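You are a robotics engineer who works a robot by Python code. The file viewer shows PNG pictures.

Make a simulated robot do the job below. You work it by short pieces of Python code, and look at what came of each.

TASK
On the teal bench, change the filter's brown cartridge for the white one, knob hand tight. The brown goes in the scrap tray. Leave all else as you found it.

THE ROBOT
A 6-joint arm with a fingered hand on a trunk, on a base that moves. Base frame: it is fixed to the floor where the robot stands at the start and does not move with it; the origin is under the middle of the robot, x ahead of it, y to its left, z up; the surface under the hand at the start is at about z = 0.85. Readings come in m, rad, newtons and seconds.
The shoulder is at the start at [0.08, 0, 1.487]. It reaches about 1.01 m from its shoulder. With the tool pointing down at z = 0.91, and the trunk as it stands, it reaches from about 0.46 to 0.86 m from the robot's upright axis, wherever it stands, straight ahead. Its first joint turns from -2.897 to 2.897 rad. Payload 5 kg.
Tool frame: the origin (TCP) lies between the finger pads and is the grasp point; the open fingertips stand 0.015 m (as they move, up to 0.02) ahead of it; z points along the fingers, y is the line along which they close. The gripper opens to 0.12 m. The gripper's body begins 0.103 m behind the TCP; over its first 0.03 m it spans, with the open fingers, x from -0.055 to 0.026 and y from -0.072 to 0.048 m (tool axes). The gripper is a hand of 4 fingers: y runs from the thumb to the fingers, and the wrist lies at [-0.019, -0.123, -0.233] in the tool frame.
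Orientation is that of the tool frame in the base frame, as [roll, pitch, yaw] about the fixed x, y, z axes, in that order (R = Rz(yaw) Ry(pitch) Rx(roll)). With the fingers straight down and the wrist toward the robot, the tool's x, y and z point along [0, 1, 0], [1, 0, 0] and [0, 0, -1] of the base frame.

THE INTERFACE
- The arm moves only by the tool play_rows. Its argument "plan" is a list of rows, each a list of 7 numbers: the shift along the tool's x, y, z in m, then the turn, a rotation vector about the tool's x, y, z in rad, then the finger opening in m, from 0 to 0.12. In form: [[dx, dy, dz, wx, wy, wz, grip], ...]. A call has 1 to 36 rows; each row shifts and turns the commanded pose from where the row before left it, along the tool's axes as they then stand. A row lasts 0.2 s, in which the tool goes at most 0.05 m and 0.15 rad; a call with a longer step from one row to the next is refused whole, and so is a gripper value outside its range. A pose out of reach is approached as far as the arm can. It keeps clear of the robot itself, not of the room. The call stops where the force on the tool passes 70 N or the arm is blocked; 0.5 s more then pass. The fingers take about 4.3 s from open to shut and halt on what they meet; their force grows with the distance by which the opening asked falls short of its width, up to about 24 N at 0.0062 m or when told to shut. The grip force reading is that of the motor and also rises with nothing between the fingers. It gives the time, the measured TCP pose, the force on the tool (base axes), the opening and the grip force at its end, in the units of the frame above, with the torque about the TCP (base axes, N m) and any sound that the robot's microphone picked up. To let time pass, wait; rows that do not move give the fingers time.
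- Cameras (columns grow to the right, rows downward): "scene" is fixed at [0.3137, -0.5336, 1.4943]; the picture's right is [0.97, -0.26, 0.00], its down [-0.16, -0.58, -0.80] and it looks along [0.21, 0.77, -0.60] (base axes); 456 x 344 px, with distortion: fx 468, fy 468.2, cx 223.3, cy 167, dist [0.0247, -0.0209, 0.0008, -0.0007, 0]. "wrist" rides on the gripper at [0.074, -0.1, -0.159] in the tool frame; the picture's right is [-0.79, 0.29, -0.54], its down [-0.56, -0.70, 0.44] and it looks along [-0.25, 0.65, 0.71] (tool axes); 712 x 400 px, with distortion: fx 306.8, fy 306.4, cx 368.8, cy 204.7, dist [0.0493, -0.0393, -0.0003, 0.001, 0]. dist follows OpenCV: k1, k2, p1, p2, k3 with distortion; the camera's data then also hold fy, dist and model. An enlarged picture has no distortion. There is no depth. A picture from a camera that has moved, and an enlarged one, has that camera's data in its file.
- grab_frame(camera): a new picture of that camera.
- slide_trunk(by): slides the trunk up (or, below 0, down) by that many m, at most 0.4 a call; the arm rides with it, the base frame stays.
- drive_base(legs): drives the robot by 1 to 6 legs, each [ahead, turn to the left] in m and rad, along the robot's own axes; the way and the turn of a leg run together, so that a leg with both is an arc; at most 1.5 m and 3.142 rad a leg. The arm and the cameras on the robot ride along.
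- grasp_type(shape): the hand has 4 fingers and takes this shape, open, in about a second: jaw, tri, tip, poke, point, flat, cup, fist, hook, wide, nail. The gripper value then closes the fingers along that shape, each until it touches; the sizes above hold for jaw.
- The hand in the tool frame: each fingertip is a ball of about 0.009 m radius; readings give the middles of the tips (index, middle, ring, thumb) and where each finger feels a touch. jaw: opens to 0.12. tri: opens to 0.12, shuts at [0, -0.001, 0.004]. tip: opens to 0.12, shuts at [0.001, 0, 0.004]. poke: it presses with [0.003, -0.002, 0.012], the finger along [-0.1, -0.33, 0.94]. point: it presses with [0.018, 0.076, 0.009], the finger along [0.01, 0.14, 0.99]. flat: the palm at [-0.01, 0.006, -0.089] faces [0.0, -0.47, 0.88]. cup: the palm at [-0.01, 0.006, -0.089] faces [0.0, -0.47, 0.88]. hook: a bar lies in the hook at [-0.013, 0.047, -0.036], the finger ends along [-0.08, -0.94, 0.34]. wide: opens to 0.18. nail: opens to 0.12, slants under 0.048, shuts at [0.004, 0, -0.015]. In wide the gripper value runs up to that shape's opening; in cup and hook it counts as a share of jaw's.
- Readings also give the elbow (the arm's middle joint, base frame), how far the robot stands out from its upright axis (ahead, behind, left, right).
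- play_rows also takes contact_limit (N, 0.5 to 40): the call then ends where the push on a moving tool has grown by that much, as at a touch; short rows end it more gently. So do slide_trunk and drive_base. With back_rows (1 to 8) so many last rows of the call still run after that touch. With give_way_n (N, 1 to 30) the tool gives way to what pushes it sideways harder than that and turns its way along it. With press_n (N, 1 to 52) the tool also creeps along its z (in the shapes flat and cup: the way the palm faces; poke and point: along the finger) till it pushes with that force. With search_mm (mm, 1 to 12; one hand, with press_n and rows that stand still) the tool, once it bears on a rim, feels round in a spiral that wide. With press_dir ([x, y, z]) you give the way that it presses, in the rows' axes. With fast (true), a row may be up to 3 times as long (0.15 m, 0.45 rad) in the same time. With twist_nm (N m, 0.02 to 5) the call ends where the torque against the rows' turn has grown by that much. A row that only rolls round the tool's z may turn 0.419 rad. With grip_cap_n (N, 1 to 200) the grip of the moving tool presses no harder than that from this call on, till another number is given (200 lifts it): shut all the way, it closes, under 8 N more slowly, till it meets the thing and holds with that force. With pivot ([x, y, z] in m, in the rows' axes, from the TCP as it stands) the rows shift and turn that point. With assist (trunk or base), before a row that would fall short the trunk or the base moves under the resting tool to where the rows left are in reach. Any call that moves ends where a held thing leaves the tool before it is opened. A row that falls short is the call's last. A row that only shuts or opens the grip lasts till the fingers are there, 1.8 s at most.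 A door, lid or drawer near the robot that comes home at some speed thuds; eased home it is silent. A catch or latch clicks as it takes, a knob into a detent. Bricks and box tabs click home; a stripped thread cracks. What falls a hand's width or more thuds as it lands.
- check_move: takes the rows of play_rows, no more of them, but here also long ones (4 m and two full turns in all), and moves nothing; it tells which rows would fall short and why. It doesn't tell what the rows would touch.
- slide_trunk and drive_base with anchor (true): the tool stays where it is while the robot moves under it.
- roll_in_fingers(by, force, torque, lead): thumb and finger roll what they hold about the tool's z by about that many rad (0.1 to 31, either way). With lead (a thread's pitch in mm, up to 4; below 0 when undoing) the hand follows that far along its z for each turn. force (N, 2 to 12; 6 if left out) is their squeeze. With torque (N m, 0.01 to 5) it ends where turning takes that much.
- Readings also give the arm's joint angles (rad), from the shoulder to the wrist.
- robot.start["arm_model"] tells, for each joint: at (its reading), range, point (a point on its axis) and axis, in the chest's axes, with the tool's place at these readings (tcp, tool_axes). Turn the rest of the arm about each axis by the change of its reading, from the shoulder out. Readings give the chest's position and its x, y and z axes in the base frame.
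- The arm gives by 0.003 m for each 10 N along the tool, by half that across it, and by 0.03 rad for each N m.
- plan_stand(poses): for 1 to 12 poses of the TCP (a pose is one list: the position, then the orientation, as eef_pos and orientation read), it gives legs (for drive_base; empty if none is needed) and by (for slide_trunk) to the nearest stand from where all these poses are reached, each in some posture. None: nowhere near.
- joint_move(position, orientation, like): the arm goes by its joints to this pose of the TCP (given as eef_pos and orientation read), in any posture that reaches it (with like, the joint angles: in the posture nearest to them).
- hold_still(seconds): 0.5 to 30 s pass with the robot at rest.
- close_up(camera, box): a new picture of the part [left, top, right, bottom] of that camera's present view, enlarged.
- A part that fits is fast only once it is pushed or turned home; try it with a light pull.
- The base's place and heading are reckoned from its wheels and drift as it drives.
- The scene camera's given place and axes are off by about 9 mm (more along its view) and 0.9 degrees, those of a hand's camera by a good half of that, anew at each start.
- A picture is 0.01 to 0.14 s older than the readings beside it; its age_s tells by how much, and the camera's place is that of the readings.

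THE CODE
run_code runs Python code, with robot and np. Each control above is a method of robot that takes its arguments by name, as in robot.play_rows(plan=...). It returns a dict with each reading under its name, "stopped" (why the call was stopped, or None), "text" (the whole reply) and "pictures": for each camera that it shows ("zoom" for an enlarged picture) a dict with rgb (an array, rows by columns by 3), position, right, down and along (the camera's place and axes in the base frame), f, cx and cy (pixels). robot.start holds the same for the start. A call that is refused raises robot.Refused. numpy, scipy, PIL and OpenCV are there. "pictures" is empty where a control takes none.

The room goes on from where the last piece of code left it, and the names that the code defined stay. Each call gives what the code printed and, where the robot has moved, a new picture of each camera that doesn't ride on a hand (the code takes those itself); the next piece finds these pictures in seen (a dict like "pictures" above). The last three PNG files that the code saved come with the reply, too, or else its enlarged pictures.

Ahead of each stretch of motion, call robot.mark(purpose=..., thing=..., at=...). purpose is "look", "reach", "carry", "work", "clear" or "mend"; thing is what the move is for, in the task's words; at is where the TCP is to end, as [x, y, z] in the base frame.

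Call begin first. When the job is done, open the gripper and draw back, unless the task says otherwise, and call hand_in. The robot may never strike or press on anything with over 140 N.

Request:
begin()

```text
The code runs in /workdir/runs/start0.
t: 0.0
eef_pos: [0.7, 0.1458, 1.1345]
orientation: [3.141, 0.0, 1.571]
ft_force: [-0.4, -0.8, 0.6]
wrist_torque: [0.01, 0.02, -0.01]
finger_gap: 0.1197
grasp_force: 0.1
shape: jaw
fingertips: [[0.0082, 0.0677, 0.004], [-0.0138, 0.0689, 0.005], [-0.036, 0.0692, 0.0003], [-0.0004, -0.0689, 0.0016]]
joint angles: [-0.248, 0.538, 0.0, 1.805, -0.15, -1.71, 0.178]
elbow: [0.3151, 0.0602, 1.1601]
trunk travel left (down, up): [-0.766, 0.074]
robot x, y, heading: [0.0002, 0.0003, -0.002]
stands out: [0.792, 0.296, 0.338, 0.338]
chest position: [-0.0006, -0.0002, 1.4874]
chest axes: [[1.0, 0.0, -0.0001], [0.0, 1.0, 0.0], [0.0001, 0.0, 1.0]]
at 0 s; pictures: scene
```

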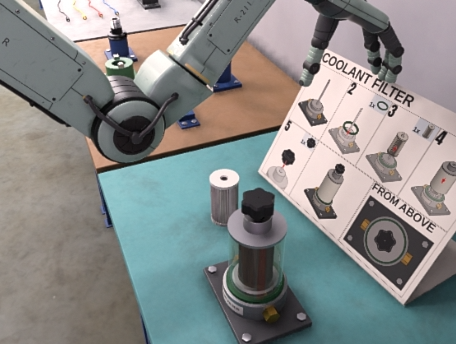

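```python
from PIL import Image
import cv2, json
print({k:v for k,v in robot.start.items() if k not in('pictures','text')})
def save(p,name,scale=1):
    im=Image.fromarray(np.asarray(p['rgb']).astype(np.uint8))
    if scale!=1: im=im.resize((int(im.width*scale),int(im.height*scale)),Image.LANCZOS)
    im.save(name)
r=robot.grab_frame(camera='wrist'); W0=r['pictures']['wrist']; save(W0,'w0.png',2)
print({k:v for k,v in W0.items() if k!='rgb'})
r=robot.close_up(camera='scene',box=[255,40,456,310]); Z=r['pictures']['zoom']; save(Z,'card.png'); print({k:v for k,v in Z.items() if k!='rgb'},Z['rgb'].shape)
r=robot.close_up(camera='scene',box=[170,160,340,344]); Z1=r['pictures']['zoom']; save(Z1,'filt.png')
```

```text
{'stopped': None, 't': 0.0, 'eef_pos': [0.7, 0.1458, 1.1345], 'orientation': [3.141, 0.0, 1.571], 'ft_force': [-0.4, -0.8, 0.6], 'wrist_torque': [0.01, 0.02, -0.01], 'finger_gap': 0.1197, 'grasp_force': 0.1, 'shape': 'jaw', 'fingertips': [[0.0082, 0.0677, 0.004], [-0.0138, 0.0689, 0.005], [-0.036, 0.0692, 0.0003], [-0.0004, -0.0689, 0.0016]], 'joint angles': [-0.248, 0.538, 0.0, 1.805, -0.15, -1.71, 0.178], 'elbow': [0.3151, 0.0602, 1.1601], 'trunk travel left (down, up)': [-0.766, 0.074], 'robot x, y, heading': [0.0002, 0.0003, -0.002], 'stands out': [0.792, 0.296, 0.338, 0.338], 'chest position': [-0.0006, -0.0002, 1.4874], 'chest axes': [[1.0, 0.0, -0.0001], [0.0, 1.0, 0.0], [0.0001, 0.0, 1.0]], 'arm_model': {'at': [-0.24853, 0.53809, 0.0, 1.80484, -0.14992, -1.7106, 0.1789], 'range': [[-2.86234, 2.86234], [-1.15192, 2.16421], [0.0, 0.0], [0.03491, 2.56563], [-2.86234, 2.86234], [-2.00713, 2.00713], [-3.00197, 3.00197]], 'point': [[0.0798, -0.0001, 0.1051], [0.0799, -0.0001, 0.0001], [0.1405, 0.0153, -0.1048], [0.3144, 0.0594, -0.3296], [0.4161, 0.0852, -0.2815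], [0.5765, 0.1259, -0.1202], [0.6187, 0.126, -0.1761]], 'axis': [[0.0001, 0.0, -1.0], [0.2459, -0.9693, 0.0], [0.0, 0.0, 0.0], [0.2459, -0.9693, 0.0], [0.6943, 0.1761, 0.6978], [0.1422, -0.984, 0.1069], [0.6019, 0.0002, -0.7986]], 'slides': [False, False, False, False, False, False, False], 'tcp': [0.6995, 0.1454, -0.3532], 'tool_axes': [[-0.0002, 1.0, 0.0001], [1.0, 0.0002, 0.0001], [0.0001, 0.0001, -1.0]]}}
{'position': array([0.6012, 0.2211, 1.2941]), 'right': array([ 0.2879, -0.7898,  0.5416]), 'down': array([-0.7015, -0.5589, -0.4422]), 'along': array([ 0.6519, -0.2527, -0.7149]), 'f': 306.8, 'cx': 368.8, 'cy': 204.7, 'fy': 306.4, 'dist': array([ 0.0493, -0.0393, -0.0003,  0.001 ,  0.    ]), 'model': 'radial', 'age_s': 0.03}
{'position': array([ 0.3137, -0.5336,  1.4943]), 'right': array([ 0.9656, -0.2599,  0.    ]), 'down': array([-0.1553, -0.5768, -0.802 ]), 'along': array([ 0.2084,  0.7744, -0.5973]), 'f': 602.6, 'cx': 156.0, 'cy': 163.2, 'age_s': 0.107} (347, 456, 3)
at 0 s; pictures: w0.png, card.png, filt.png
```

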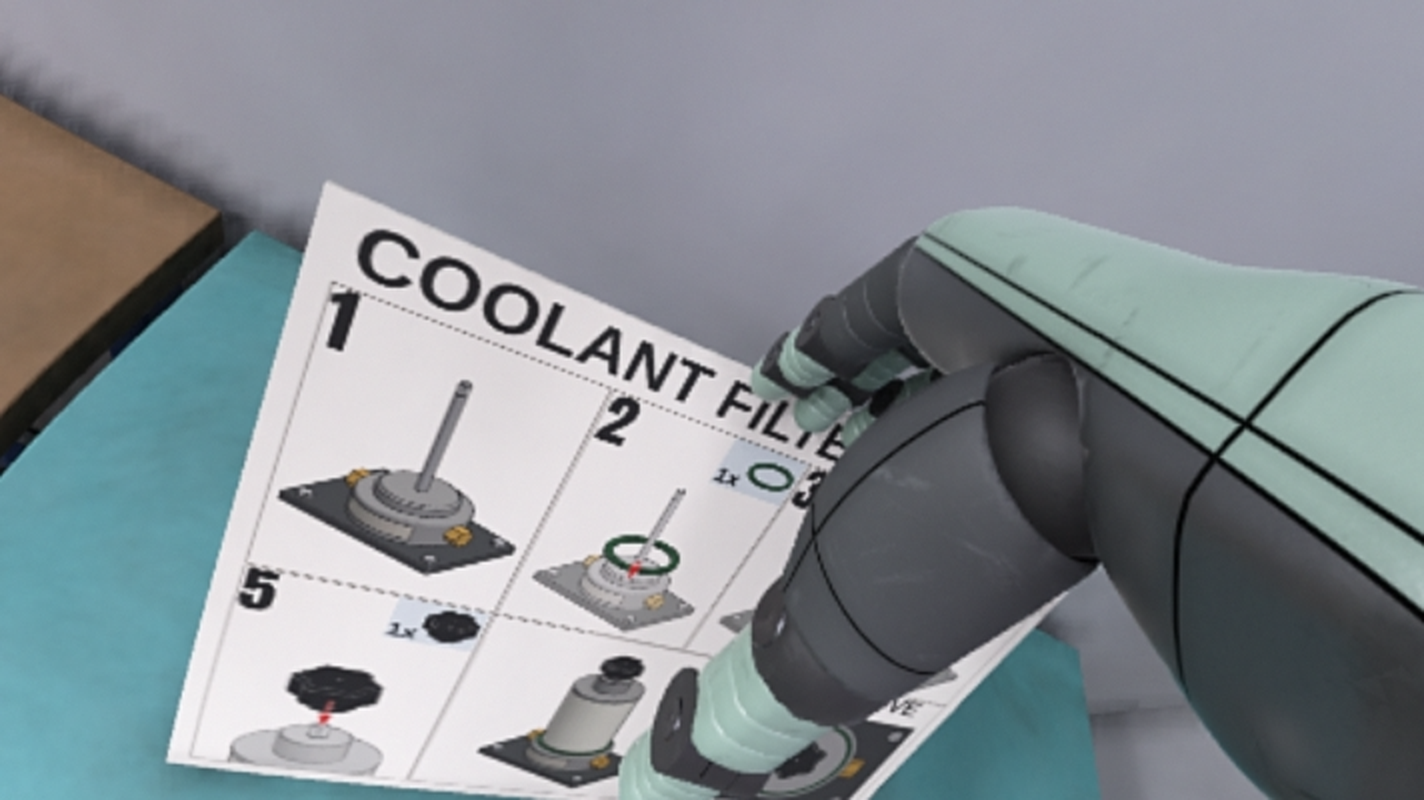

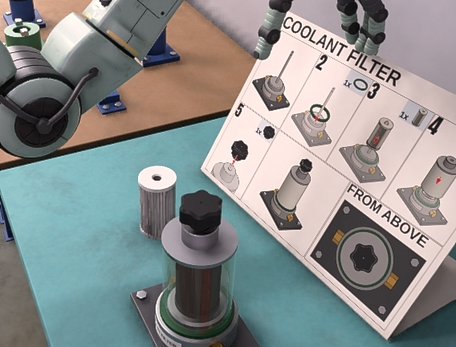

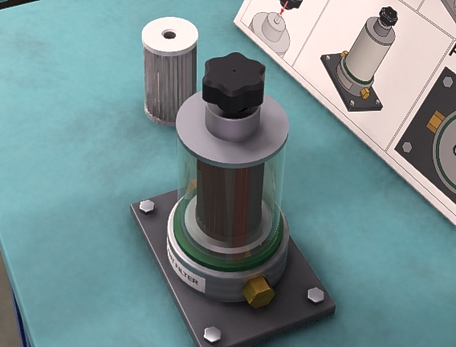

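```python
def zoom(cam,box,name=None,scale=2):
    r=robot.close_up(camera=cam,box=box); Z=r['pictures']['zoom']
    if name: save(Z,name,scale)
    return Z
Za=zoom('scene',[355,95,456,220],'a.png')
Zb=zoom('scene',[200,165,310,248],'b.png')
Zc=zoom('scene',[195,250,320,344],'c.png')
for Z in (Za,Zb,Zc): print({k:v for k,v in Z.items() if k in('f','cx','cy')},Z['rgb'].shape)
```

```text
{'f': 1302.0, 'cx': -192.1, 'cy': 199.8} (347, 456, 3)
{'f': 1940.4, 'cx': 96.5, 'cy': 9.9} (347, 456, 3)
{'f': 1710.8, 'cx': 103.1, 'cy': -300.1} (347, 456, 3)
at 0 s; pictures: a.png, b.png, c.png
```

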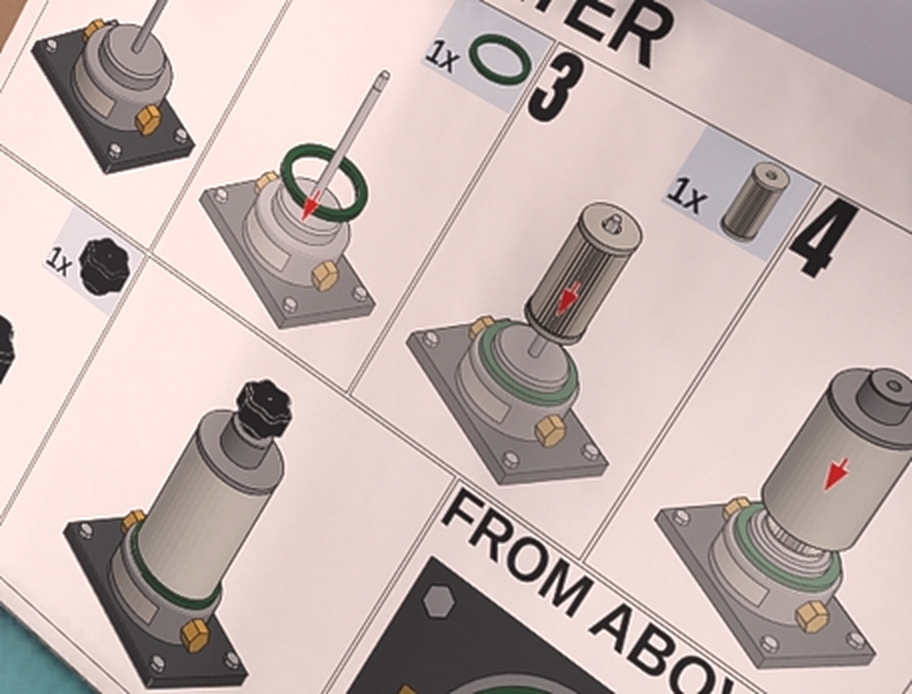

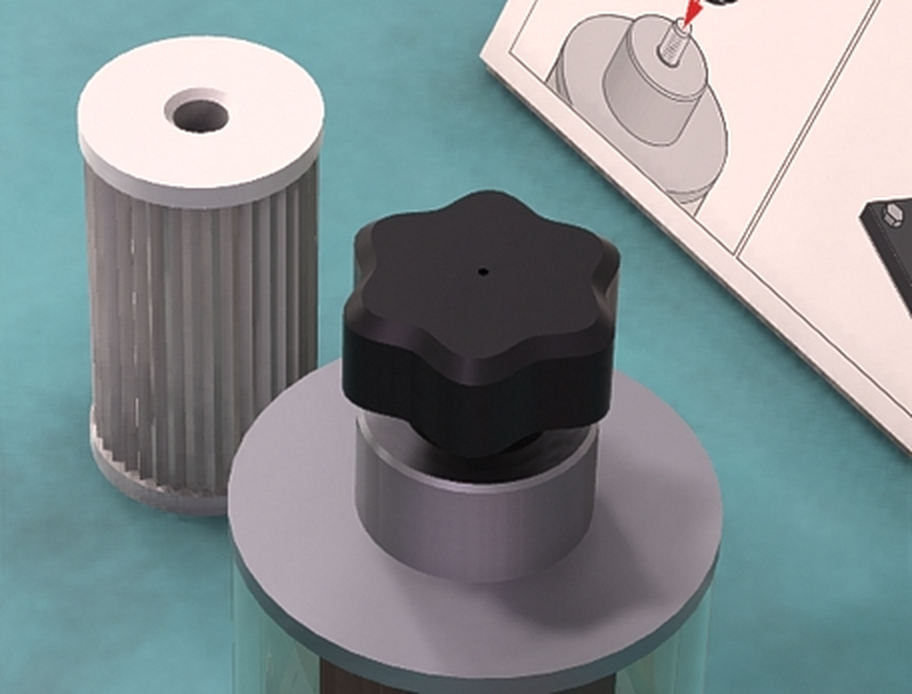

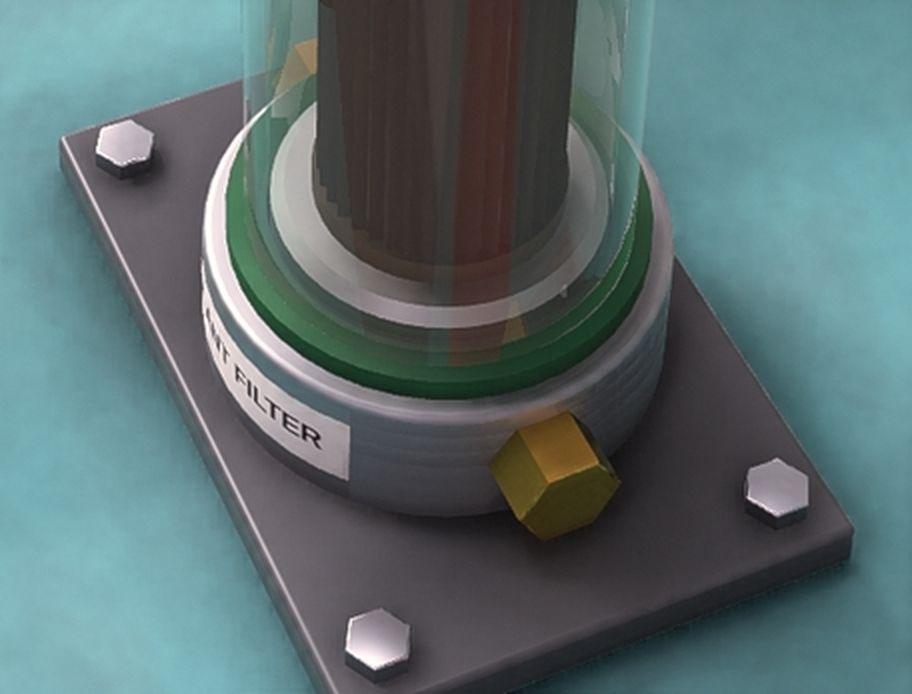

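```python
from scipy.spatial.transform import Rotation as Rot
from scipy.optimize import least_squares
np.set_printoptions(precision=4,suppress=True)
def ray(P,u,v):
    fx=P['f'];fy=P.get('fy',fx)
    if 'dist' in P and P['dist'] is not None:
        K=np.array([[fx,0,P['cx']],[0,fy,P['cy']],[0,0,1]])
        x,y=cv2.undistortPoints(np.array([[[u,v]]],float),K,np.array(P['dist']))[0,0]
    else: x=(u-P['cx'])/fx;y=(v-P['cy'])/fy
    d=np.array(P['along'])+x*np.array(P['right'])+y*np.array(P['down'])
    return np.array(P['position']),d/np.linalg.norm(d)
def hit(P,u,v,z):
    o,d=ray(P,u,v); return o+d*(z-o[2])/d[2]
def proj(P,X):
    X=np.atleast_2d(X)-np.array(P['position'])
    c=np.stack([X@np.array(P['right']),X@np.array(P['down']),X@np.array(P['along'])],1)
    fx=P['f'];fy=P.get('fy',fx)
    K=np.array([[fx,0,P['cx']],[0,fy,P['cy']],[0,0,1]])
    d=np.array(P['dist']) if 'dist' in P and P['dist'] is not None else np.zeros(5)
    return cv2.projectPoints(c.astype(float),np.zeros(3),np.zeros(3),K,d)[0][:,0,:]
S0=robot.start['pictures']['scene']; save(S0,'s0.png',3)
for n,(u,v) in dict(c1=(98,173),c2=(147,343),back=(278,131),cardL=(259,173),cardR=(404,305),br=(455,343),br2=(300,343),cb=(455,280)).items(): print(n,hit(S0,u,v,.85))
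print('plate',[hit(Zc,u/2,v/2,.858) for u,v in[(62,137),(853,530)]])
print('bolts',[hit(Zc,u/2,v/2,.863) for u,v in[(125,143),(777,487),(378,637)]])
print('white bottom',hit(Zb,200/2,440/2,.85))
for z in (.92,.93,.94,.95): print('white top',hit(Zb,201/2,111/2,z))
for z in (.88,.89,.90): print('base',hit(Zc,440/2,200/2,z))
for z in (.99,1.0,1.01,1.02): print('lid',hit(Zb,475/2,505/2,z))
for z in (1.03,1.04,1.05,1.06,1.07): print('knob',hit(Zb,483/2,271/2,z))
print([hit(W0,u/2,v/2,.85) for u,v in[(255,230),(0,478),(1078,648),(168,762),(1097,799)]])
```

```text
c1 [0.2591 0.3535 0.85  ]
c2 [ 0.3092 -0.1023  0.85  ]
back [0.7145 0.4147 0.85  ]
cardL [0.6107 0.2588 0.85  ]
cardR [ 0.7271 -0.1425  0.85  ]
br [ 0.7633 -0.2238  0.85  ]
br2 [ 0.5348 -0.1631  0.85  ]
cb [ 0.8415 -0.1191  0.85  ]
plate [array([0.4246, 0.0126, 0.858 ]), array([ 0.5643, -0.139 ,  0.858 ])]
bolts [array([0.4379, 0.0026, 0.863 ]), array([ 0.5509, -0.1278,  0.863 ]), array([ 0.4565, -0.1403,  0.863 ])]
white bottom [0.4958 0.1364 0.85  ]
white top [0.5064 0.1751 0.92  ]
white top [0.503  0.1627 0.93  ]
white top [0.4997 0.1504 0.94  ]
white top [0.4963 0.1381 0.95  ]
base [ 0.5   -0.047  0.88 ]
base [ 0.497  -0.0549  0.89  ]
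base [ 0.494  -0.0628  0.9   ]
lid [ 0.501  -0.0395  0.99  ]
lid [ 0.4973 -0.0493  1.    ]
lid [ 0.4936 -0.0591  1.01  ]
lid [ 0.4899 -0.0689  1.02  ]
knob [ 0.5072 -0.0204  1.03  ]
knob [ 0.503  -0.0314  1.04  ]
knob [ 0.4988 -0.0425  1.05  ]
knob [ 0.4947 -0.0535  1.06  ]
knob [ 0.4905 -0.0646  1.07  ]
[array([0.8792, 0.451 , 0.85  ]), array([0.6692, 0.4235, 0.85  ]), array([ 1.0084, -0.4566,  0.85  ]), array([0.5954, 0.2692, 0.85  ]), array([ 0.8485, -0.4696,  0.85  ])]
at 0 s; pictures: s0.png
```

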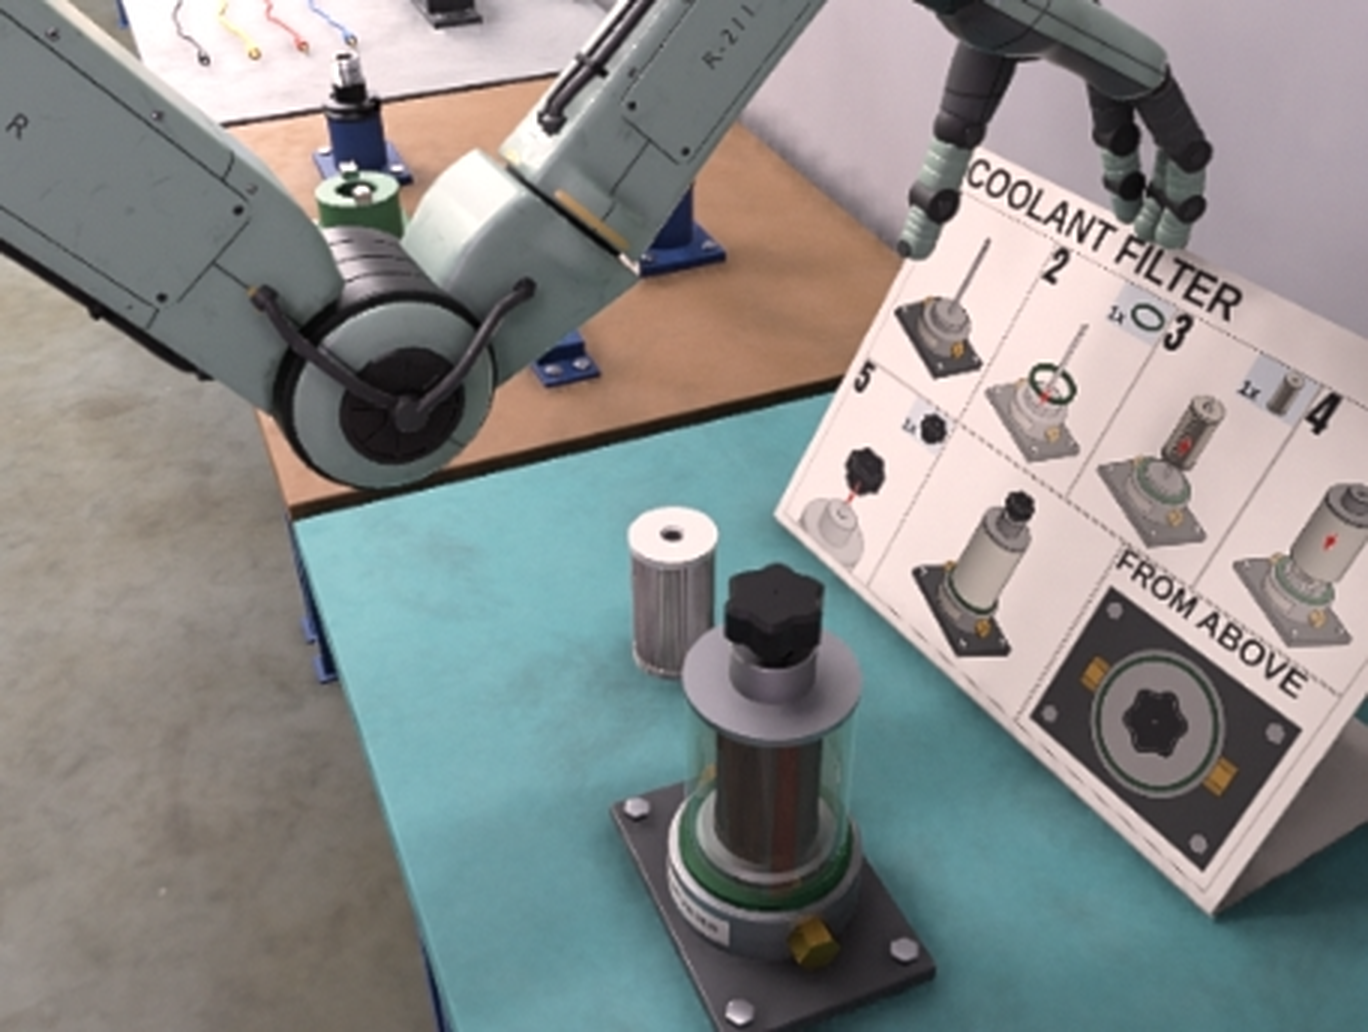

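```python
Zh=zoom('scene',[295,20,410,107],'a.png',3)
Zw=zoom('scene',[185,165,270,230],'b.png',3)
Zk=zoom('scene',[215,183,303,250],'c.png',3)
def pose(r): return np.array(r['eef_pos']),Rot.from_euler('xyz',r['orientation']).as_matrix()
def tips(r):
    p,R=pose(r); return p+np.array(r['fingertips'])@R.T
print(tips(robot.start)); print(proj(Zh,tips(robot.start))*3)
print(proj(W0,tips(robot.start))*2)
```

```text
[[0.7677 0.154  1.1305]
 [0.7689 0.132  1.1295]
 [0.7692 0.1098 1.1342]
 [0.6311 0.1454 1.1329]]
[[ 863.4254  592.5498]
 [ 943.4442  659.6232]
 [1029.7075  694.7909]
 [  44.3002  708.3538]]
[[768.8353 391.7513]
 [810.2736 421.4753]
 [858.9231 446.0388]
 [661.4578 782.7956]]
at 0 s; pictures: a.png, b.png, c.png
```

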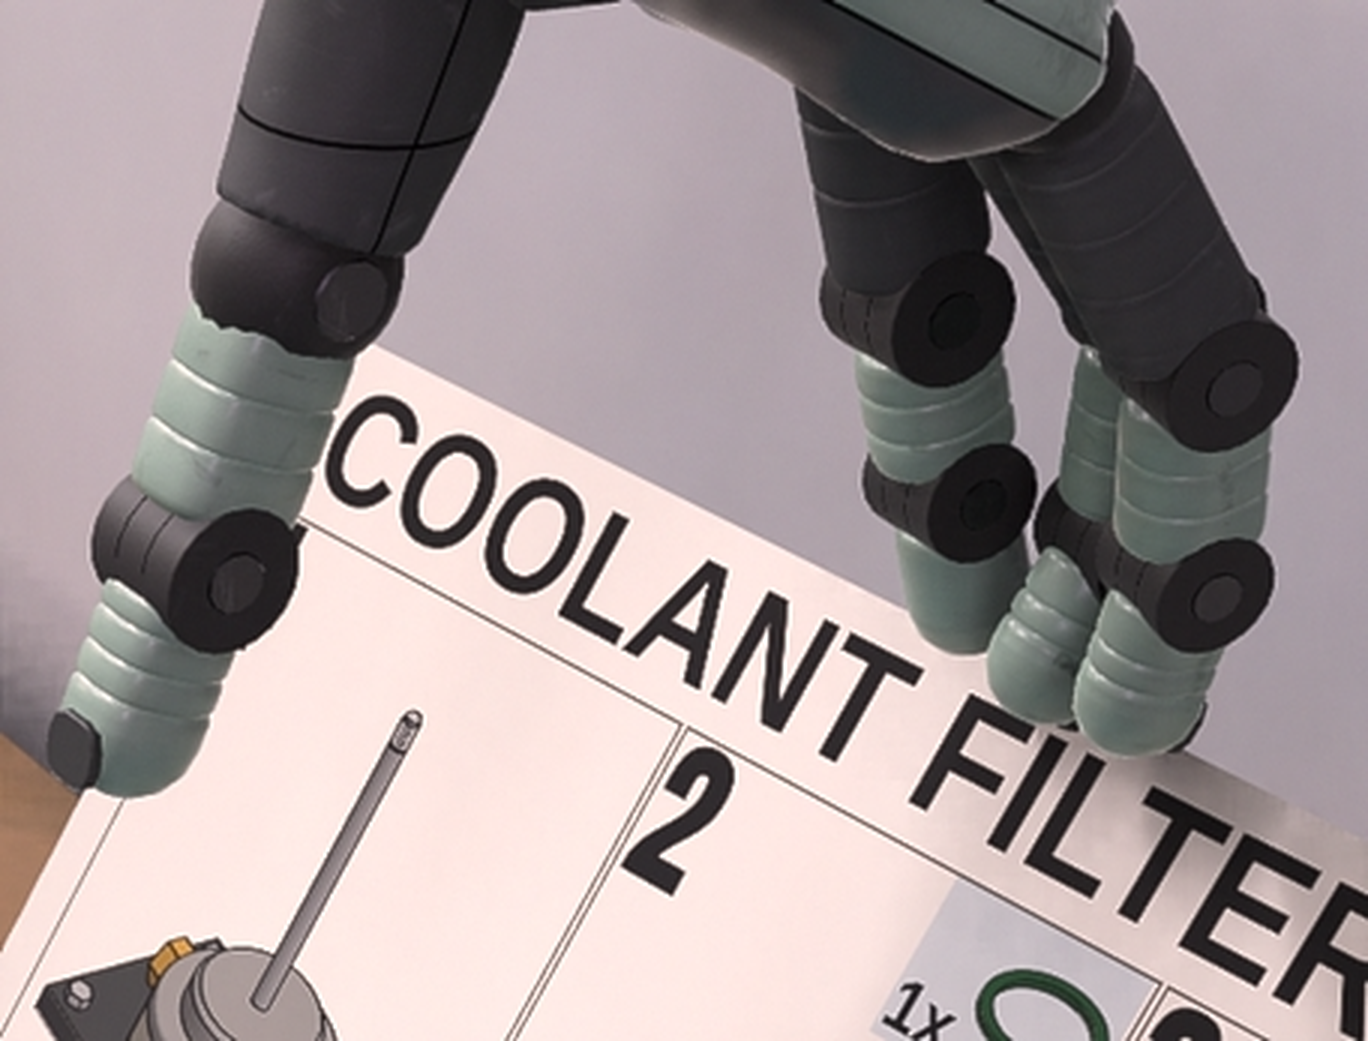

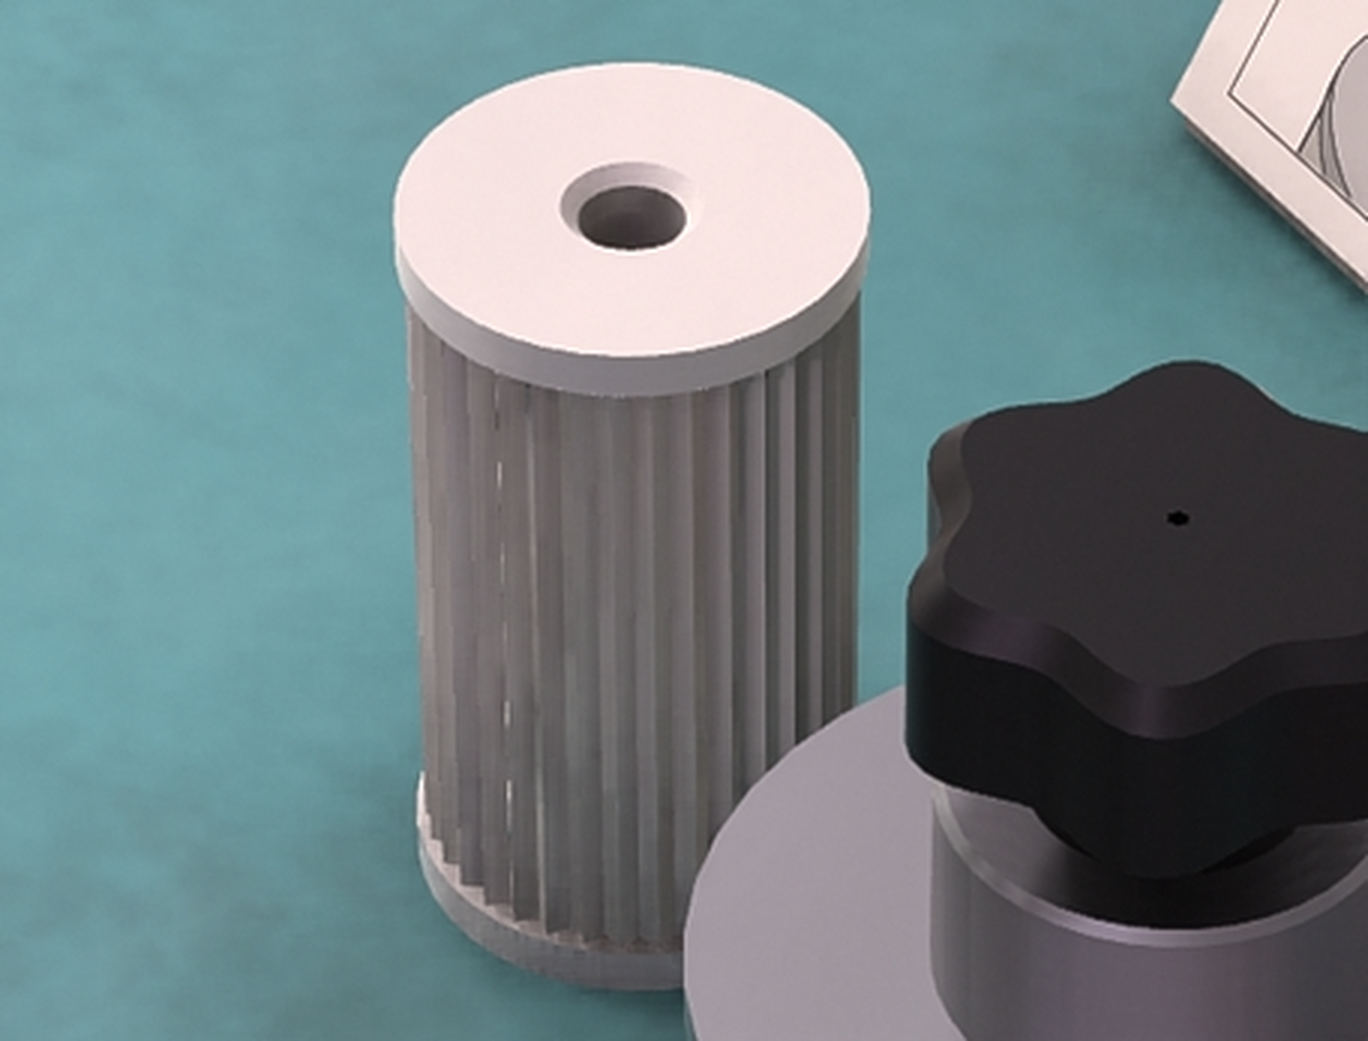

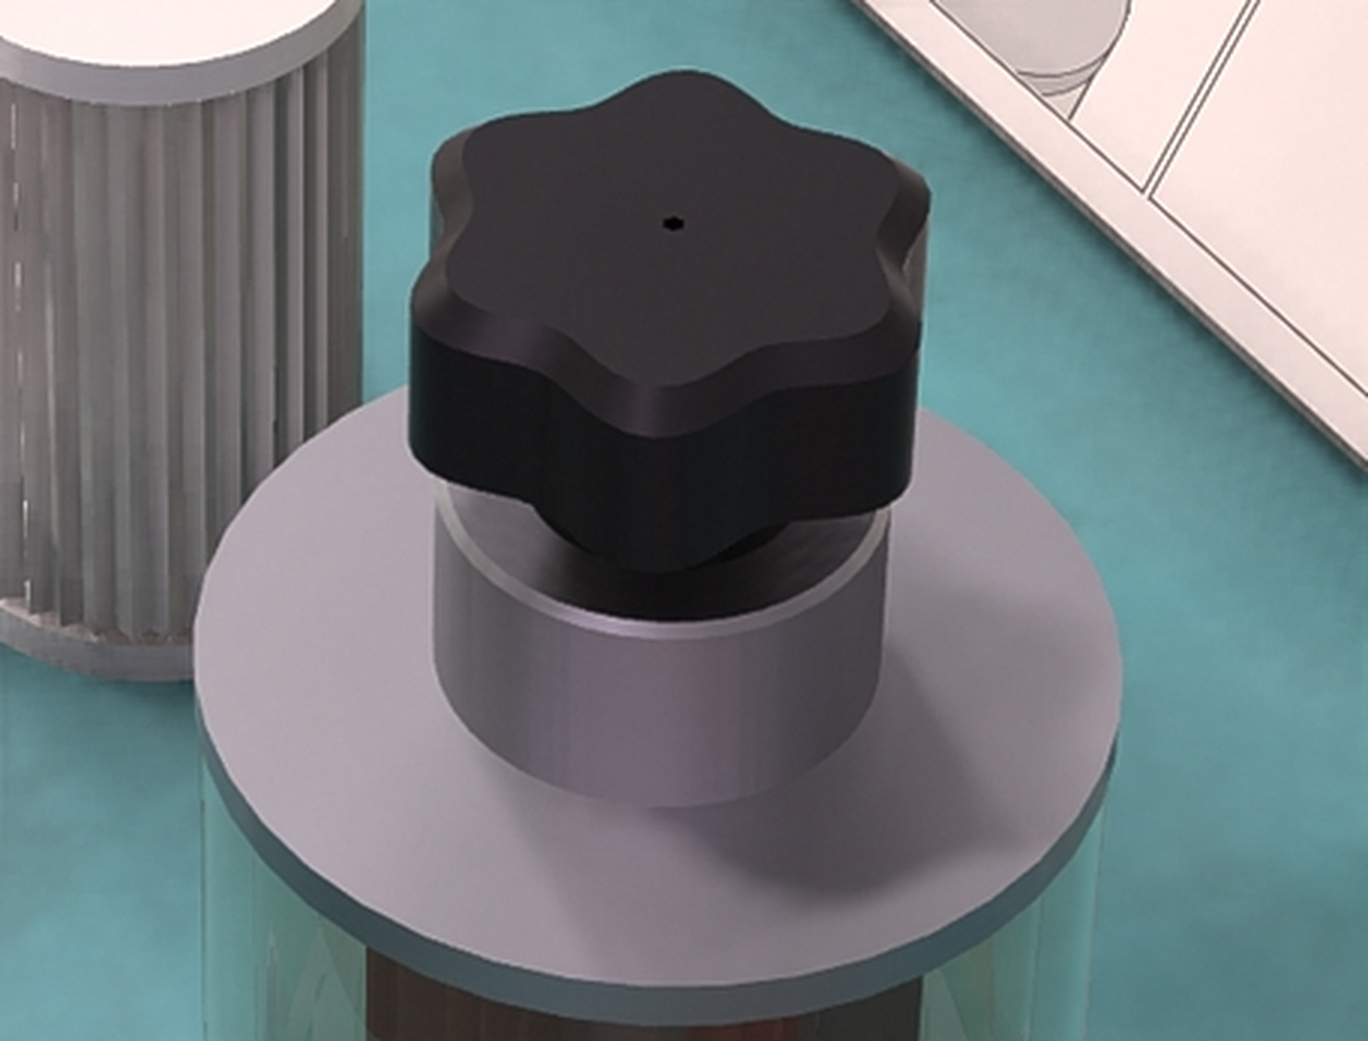

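```python
AM=robot.start['arm_model']; q0=np.array(AM['at']); RNG=np.array(AM['range'])
def fk(q,full=False):
    T=np.eye(4); pts=[]
    for i in range(7):
        a=np.array(AM['axis'][i]); p=np.array(AM['point'][i])
        pts.append(T[:3,:3]@p+T[:3,3])
        if np.linalg.norm(a)<.5: continue
        R=Rot.from_rotvec(a/np.linalg.norm(a)*(q[i]-q0[i])).as_matrix()
        M=np.eye(4);M[:3,:3]=R;M[:3,3]=p-R@p; T=T@M
    P=T[:3,:3]@np.array(AM['tcp'])+T[:3,3]; R=T[:3,:3]@np.array(AM['tool_axes']).T
    return (P,R,np.array(pts)) if full else (P,R)
RD=np.array([[0,1,0],[1,0,0],[0,0,-1.]])
def Ry(deg): return Rot.from_euler('z',deg,degrees=True).as_matrix()@RD
idx=[0,1,3,4,5,6]
def ik(p,R,chest,qi=None):
    qi=q0.copy() if qi is None else np.array(qi)
    def f(x):
        q=np.zeros(7);q[idx]=x;P,Q=fk(q)
        return np.r_[P+chest-p,0.3*Rot.from_matrix(Q@R.T).as_rotvec()]
    s=least_squares(f,qi[idx]);q=np.zeros(7);q[idx]=s.x
    return q,np.linalg.norm(s.fun),min(np.min(s.x-RNG[idx,0]),np.min(RNG[idx,1]-s.x))
for bx,cz in ((0,1.487),(0,1.55),(-.15,1.487),(-.15,1.55),(-.22,1.55)):
  print('base',bx,cz)
  for z in (.88,1.055,1.23):
    out=[]
    for yaw in (-120,-90,-60,-30,0,30,60,90,120):
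        q,e,m=ik(np.array([.485,-.06,z]),Ry(yaw),np.array([bx,0,cz]))
        out.append('%5.2f%s'%(m,'!' if e>1e-3 else ' '))
    print(z,' '.join(out))
def ori(R): return list(Rot.from_matrix(R).as_euler('xyz'))
print(robot.plan_stand(poses=[[.485,-.06,1.055]+ori(Ry(-60)),[.485,-.06,1.055]+ori(Ry(60)),[.485,-.06,1.23]+ori(Ry(0)),[.485,.137,.93]+ori(Ry(0)),[.4,.05,.88]+ori(Ry(0))]))
```

```text
base 0 1.487
0.88 -0.08   0.17   0.50   0.57   0.58   0.61   0.32   0.06  -0.13 
1.055 -0.45  -0.21   0.05   0.17   0.18   0.14  -0.08  -0.30  -0.51 
1.23 -0.63  -0.47  -0.38  -0.36  -0.34  -0.33  -0.38  -0.52  -0.71 
base 0 1.55
0.88  0.08   0.32   0.65   0.75   0.76   0.77   0.46   0.22   0.05 
1.055 -0.33  -0.07   0.22   0.30   0.30   0.32   0.06  -0.18  -0.39 
1.23 -0.60  -0.40  -0.24  -0.14  -0.11  -0.17  -0.29  -0.47  -0.68 
base -0.15 1.487
0.88  0.14   0.31   0.58   0.83   0.89   0.73   0.50   0.31   0.17 
1.055 -0.26  -0.05   0.18   0.35   0.40   0.30   0.12  -0.08  -0.24 
1.23 -0.51  -0.31  -0.17  -0.09  -0.06  -0.08  -0.17  -0.33  -0.52 
base -0.15 1.55
0.88  0.40   0.48   0.73   1.00   1.08   0.90   0.66   0.44   0.17!
1.055 -0.14   0.07   0.32   0.52   0.58   0.45   0.25   0.04  -0.10 
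1.23 -0.44  -0.23  -0.05   0.06   0.10   0.05  -0.08  -0.25  -0.44 
base -0.22 1.55
0.88  0.17!  0.30   0.83   1.07   1.11   0.92   0.36   0.17!  0.17!
1.055  0.04   0.18   0.40   0.59   0.65   0.55   0.37   0.22   0.17!
1.23 -0.30  -0.12   0.05   0.18   0.22   0.17   0.05  -0.11  -0.22 
{'stopped': None, 'text': 'legs: [[0.0, -0.785], [-0.2121, 0.0], [0.0, 0.785]]\nby: 0.0', 'legs': [[0.0, -0.785], [-0.2121, 0.0], [0.0, 0.785]], 'by': 0.0, 'pictures': {}}
at 0 s; pictures: scene
```

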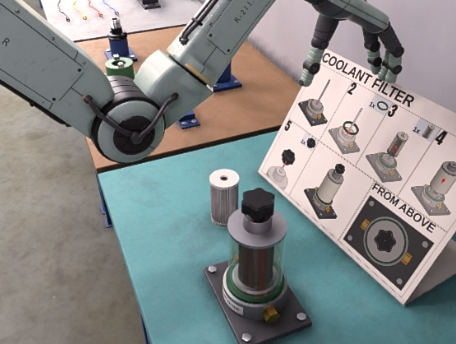

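```python
for bx,cz in ((-.2,1.487),(-.24,1.487),(-.2,1.54),(-.22,1.54)):
  print('base',bx,cz)
  for p in ([.485,-.06,.98],[.485,-.06,1.055],[.485,-.06,1.2],[.55,-.3,.96],[.485,.137,.93],[.39,.05,.87]):
    out=[]
    for yaw in (-120,-90,-60,-30,0,30,60,90,120):
        q,e,m=ik(np.array(p),Ry(yaw),np.array([bx,0,cz]))
        out.append('%5.2f%s'%(m,'!' if e>1e-3 else ' '))
    print(' '.join(out),p)
Zs_card=zoom('scene',[255,45,425,175],'a.png',3)
Zw_card=zoom('wrist',[70,130,420,400],'b.png',2)
Zw_tip=zoom('wrist',[340,140,520,240],'c.png',2); print(proj(Zw_tip,tips(robot.start))*2)
```

```text
base -0.2 1.487
 0.01   0.17   0.40   0.60   0.66   0.55   0.36   0.19   0.17! [0.485, -0.06, 0.98]
-0.16   0.02   0.24   0.41   0.46   0.37   0.21   0.03  -0.08  [0.485, -0.06, 1.055]
-0.39  -0.20  -0.04   0.07   0.11   0.07  -0.04  -0.20  -0.35  [0.485, -0.06, 1.2]
 0.17!  0.58   0.80   0.92   0.90   0.38   0.17!  0.17!  0.17! [0.55, -0.3, 0.96]
 0.17!  0.21   0.38   0.62   0.80   0.78   0.61   0.43   0.17! [0.485, 0.137, 0.93]
 0.02   0.18   0.44   0.73   0.84   0.80   0.56   0.32   0.15  [0.39, 0.05, 0.87]
base -0.24 1.487
 0.19   0.25   0.46   0.65   0.71   0.61   0.44   0.35   0.17! [0.485, -0.06, 0.98]
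-0.04   0.09   0.30   0.47   0.52   0.44   0.28   0.15   0.17! [0.485, -0.06, 1.055]
-0.29  -0.13   0.03   0.15   0.19   0.15   0.04  -0.10  -0.16  [0.485, -0.06, 1.2]
 0.17!  0.17!  0.69   0.84   0.65   0.17!  0.17!  0.17!  0.17! [0.55, -0.3, 0.96]
 0.17!  0.17   0.47   0.69   0.85   0.84   0.68   0.53   0.17! [0.485, 0.137, 0.93]
 0.14   0.25   0.49   0.76   0.92   0.83   0.60   0.39   0.29  [0.39, 0.05, 0.87]
base -0.2 1.54
 0.16   0.28   0.52   0.74   0.80   0.68   0.48   0.33   0.17! [0.485, -0.06, 0.98]
-0.05   0.12   0.35   0.54   0.60   0.50   0.31   0.14   0.10  [0.485, -0.06, 1.055]
-0.32  -0.13   0.06   0.19   0.23   0.18   0.04  -0.12  -0.27  [0.485, -0.06, 1.2]
 0.17!  0.17!  0.79   0.90   0.73   0.17!  0.17!  0.17!  0.17! [0.55, -0.3, 0.96]
 0.17!  0.41   0.51   0.76   0.94   0.93   0.75   0.58   0.17! [0.485, 0.137, 0.93]
 0.20   0.32   0.57   0.87   0.99   0.95   0.69   0.46   0.34  [0.39, 0.05, 0.87]
base -0.22 1.54
 0.29   0.32   0.55   0.76   0.83   0.71   0.52   0.42   0.17! [0.485, -0.06, 0.98]
 0.02   0.16   0.38   0.57   0.63   0.53   0.35   0.20   0.17! [0.485, -0.06, 1.055]
-0.27  -0.10   0.09   0.22   0.27   0.21   0.08  -0.08  -0.18  [0.485, -0.06, 1.2]
 0.17!  0.17!  0.62   0.77   0.55   0.17!  0.17!  0.17!  0.17! [0.55, -0.3, 0.96]
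 0.17!  0.17!  0.56   0.79   0.97   0.95   0.78   0.39   0.17! [0.485, 0.137, 0.93]
 0.29   0.35   0.59   0.89   1.05   0.96   0.71   0.50   0.25  [0.39, 0.05, 0.87]
[[ 355.2356  443.7101]
 [ 519.8522  562.0741]
 [ 712.4721  659.6537]
 [ -69.1544 1983.6593]]
at 0 s; pictures: a.png, b.png, c.png
```

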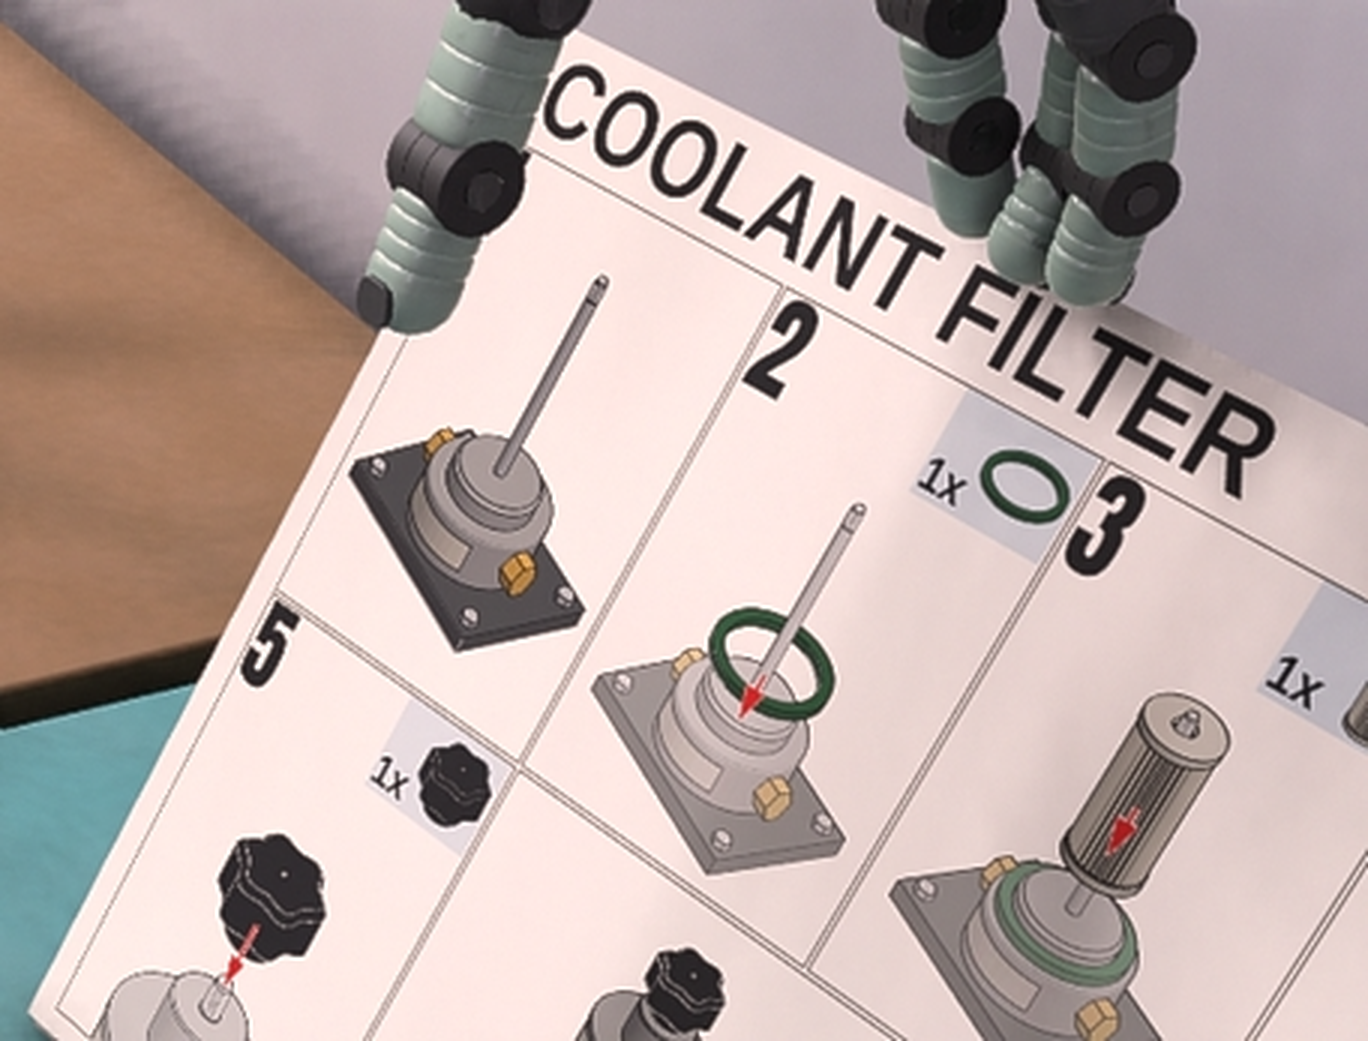

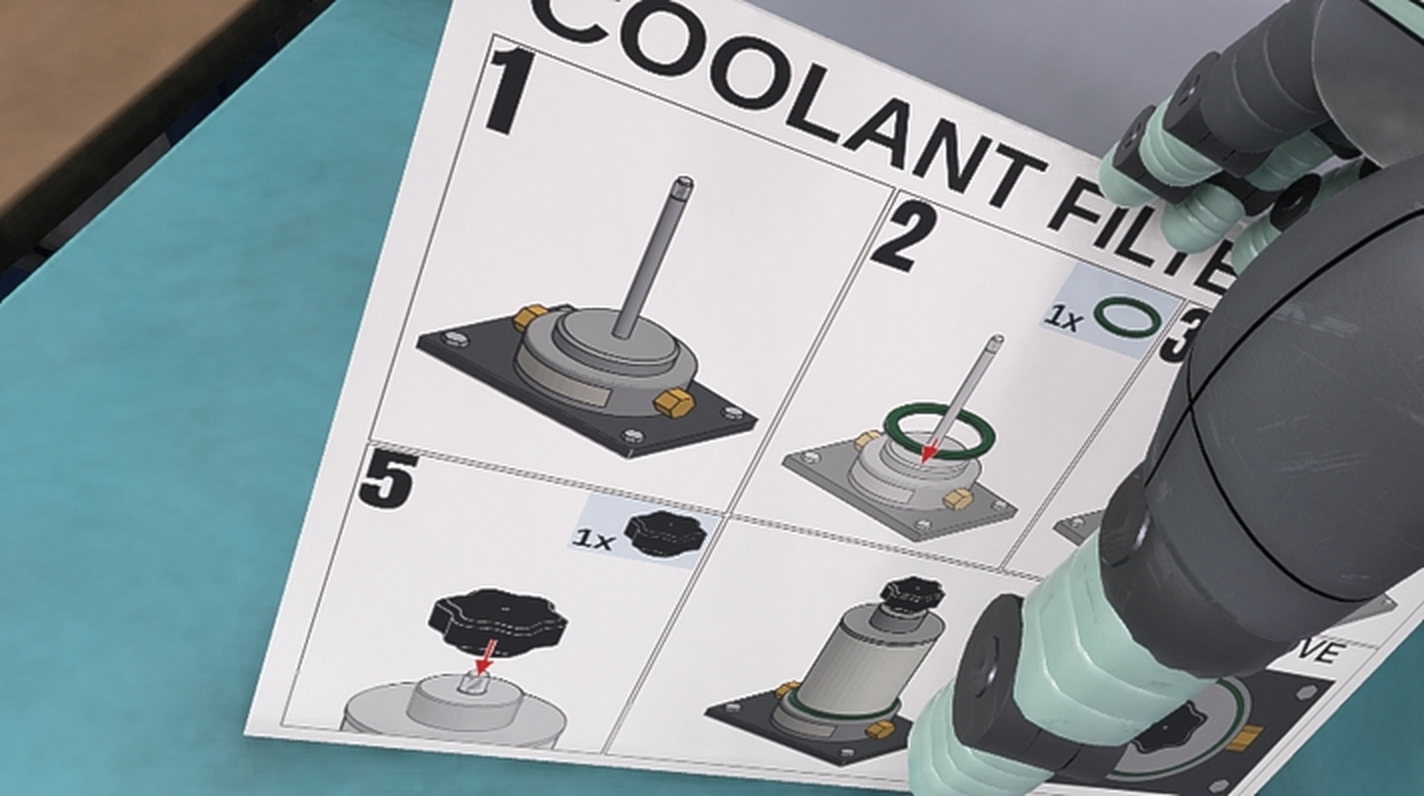

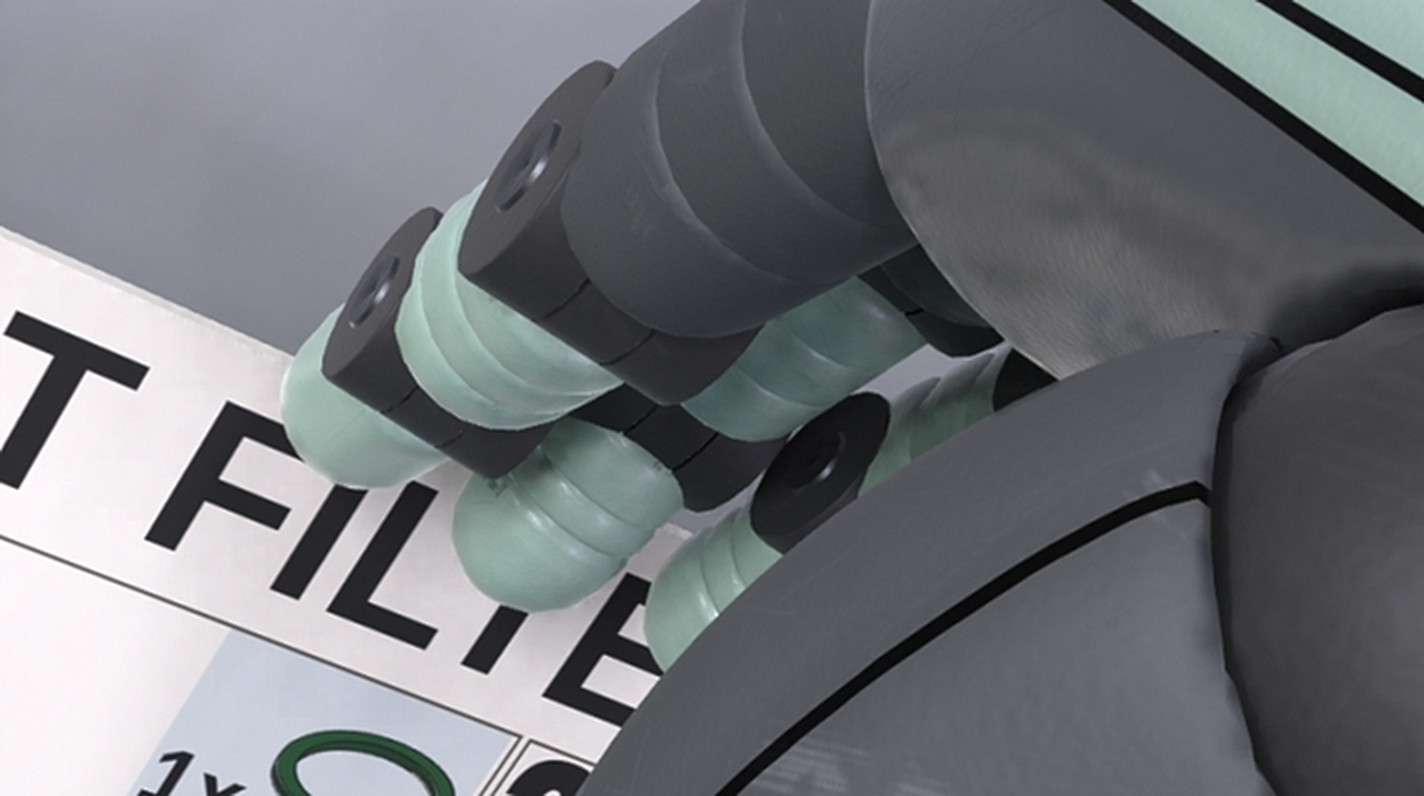

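```python
robot.mark(purpose='reach',thing='knob',at=[0.49,0.146,1.134])
r=robot.drive_base(legs=[[-0.21,0]]); print(r['text']); r1=r
W1=robot.grab_frame(camera='wrist')['pictures']['wrist']; save(W1,'a.png',2)
uv=proj(S0,tips(r)); print(uv)
c=uv[[0,2,3,3]].mean(0)+[7,-8]
Zh1=zoom('scene',[int(c[0]-62),max(0,int(c[1]-47)),int(c[0]+62),int(c[1]+47)],'b.png',3); print(proj(Zh1,tips(r))*3)
```

```text
t: 2.1
eef_pos: [0.4906, 0.1466, 1.1353]
orientation: [3.139, 0.0, 1.573]
ft_force: [-0.5, -0.6, 0.5]
wrist_torque: [-0.01, -0.02, 0.02]
finger_gap: 0.1195
grasp_force: 0.1
shape: jaw
fingertips: [[0.0082, 0.0677, 0.004], [-0.0138, 0.0689, 0.005], [-0.036, 0.0692, 0.0003], [0.0, -0.0705, 0.0015]]
joint angles: [-0.248, 0.538, 0.0, 1.805, -0.15, -1.71, 0.178]
elbow: [0.107, 0.0601, 1.1602]
trunk travel left (down, up): [-0.767, 0.073]
robot x, y, heading: [-0.2106, -0.0028, 0.001]
stands out: [0.79, 0.296, 0.338, 0.338]
chest position: [-0.2098, 0.0001, 1.4862]
chest axes: [[1.0, 0.0017, 0.0013], [-0.0017, 1.0, 0.0], [-0.0013, 0.0, 1.0]]
[[256.7431  82.6993]
 [261.5636  88.9001]
 [266.2917  92.3671]
 [177.9418  93.7474]]
[[1022.53    527.2112]
 [1075.7326  595.5573]
 [1127.9087  633.7841]
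 [ 153.157   649.2253]]
at 2 s; pictures: scene, a.png, b.png
```

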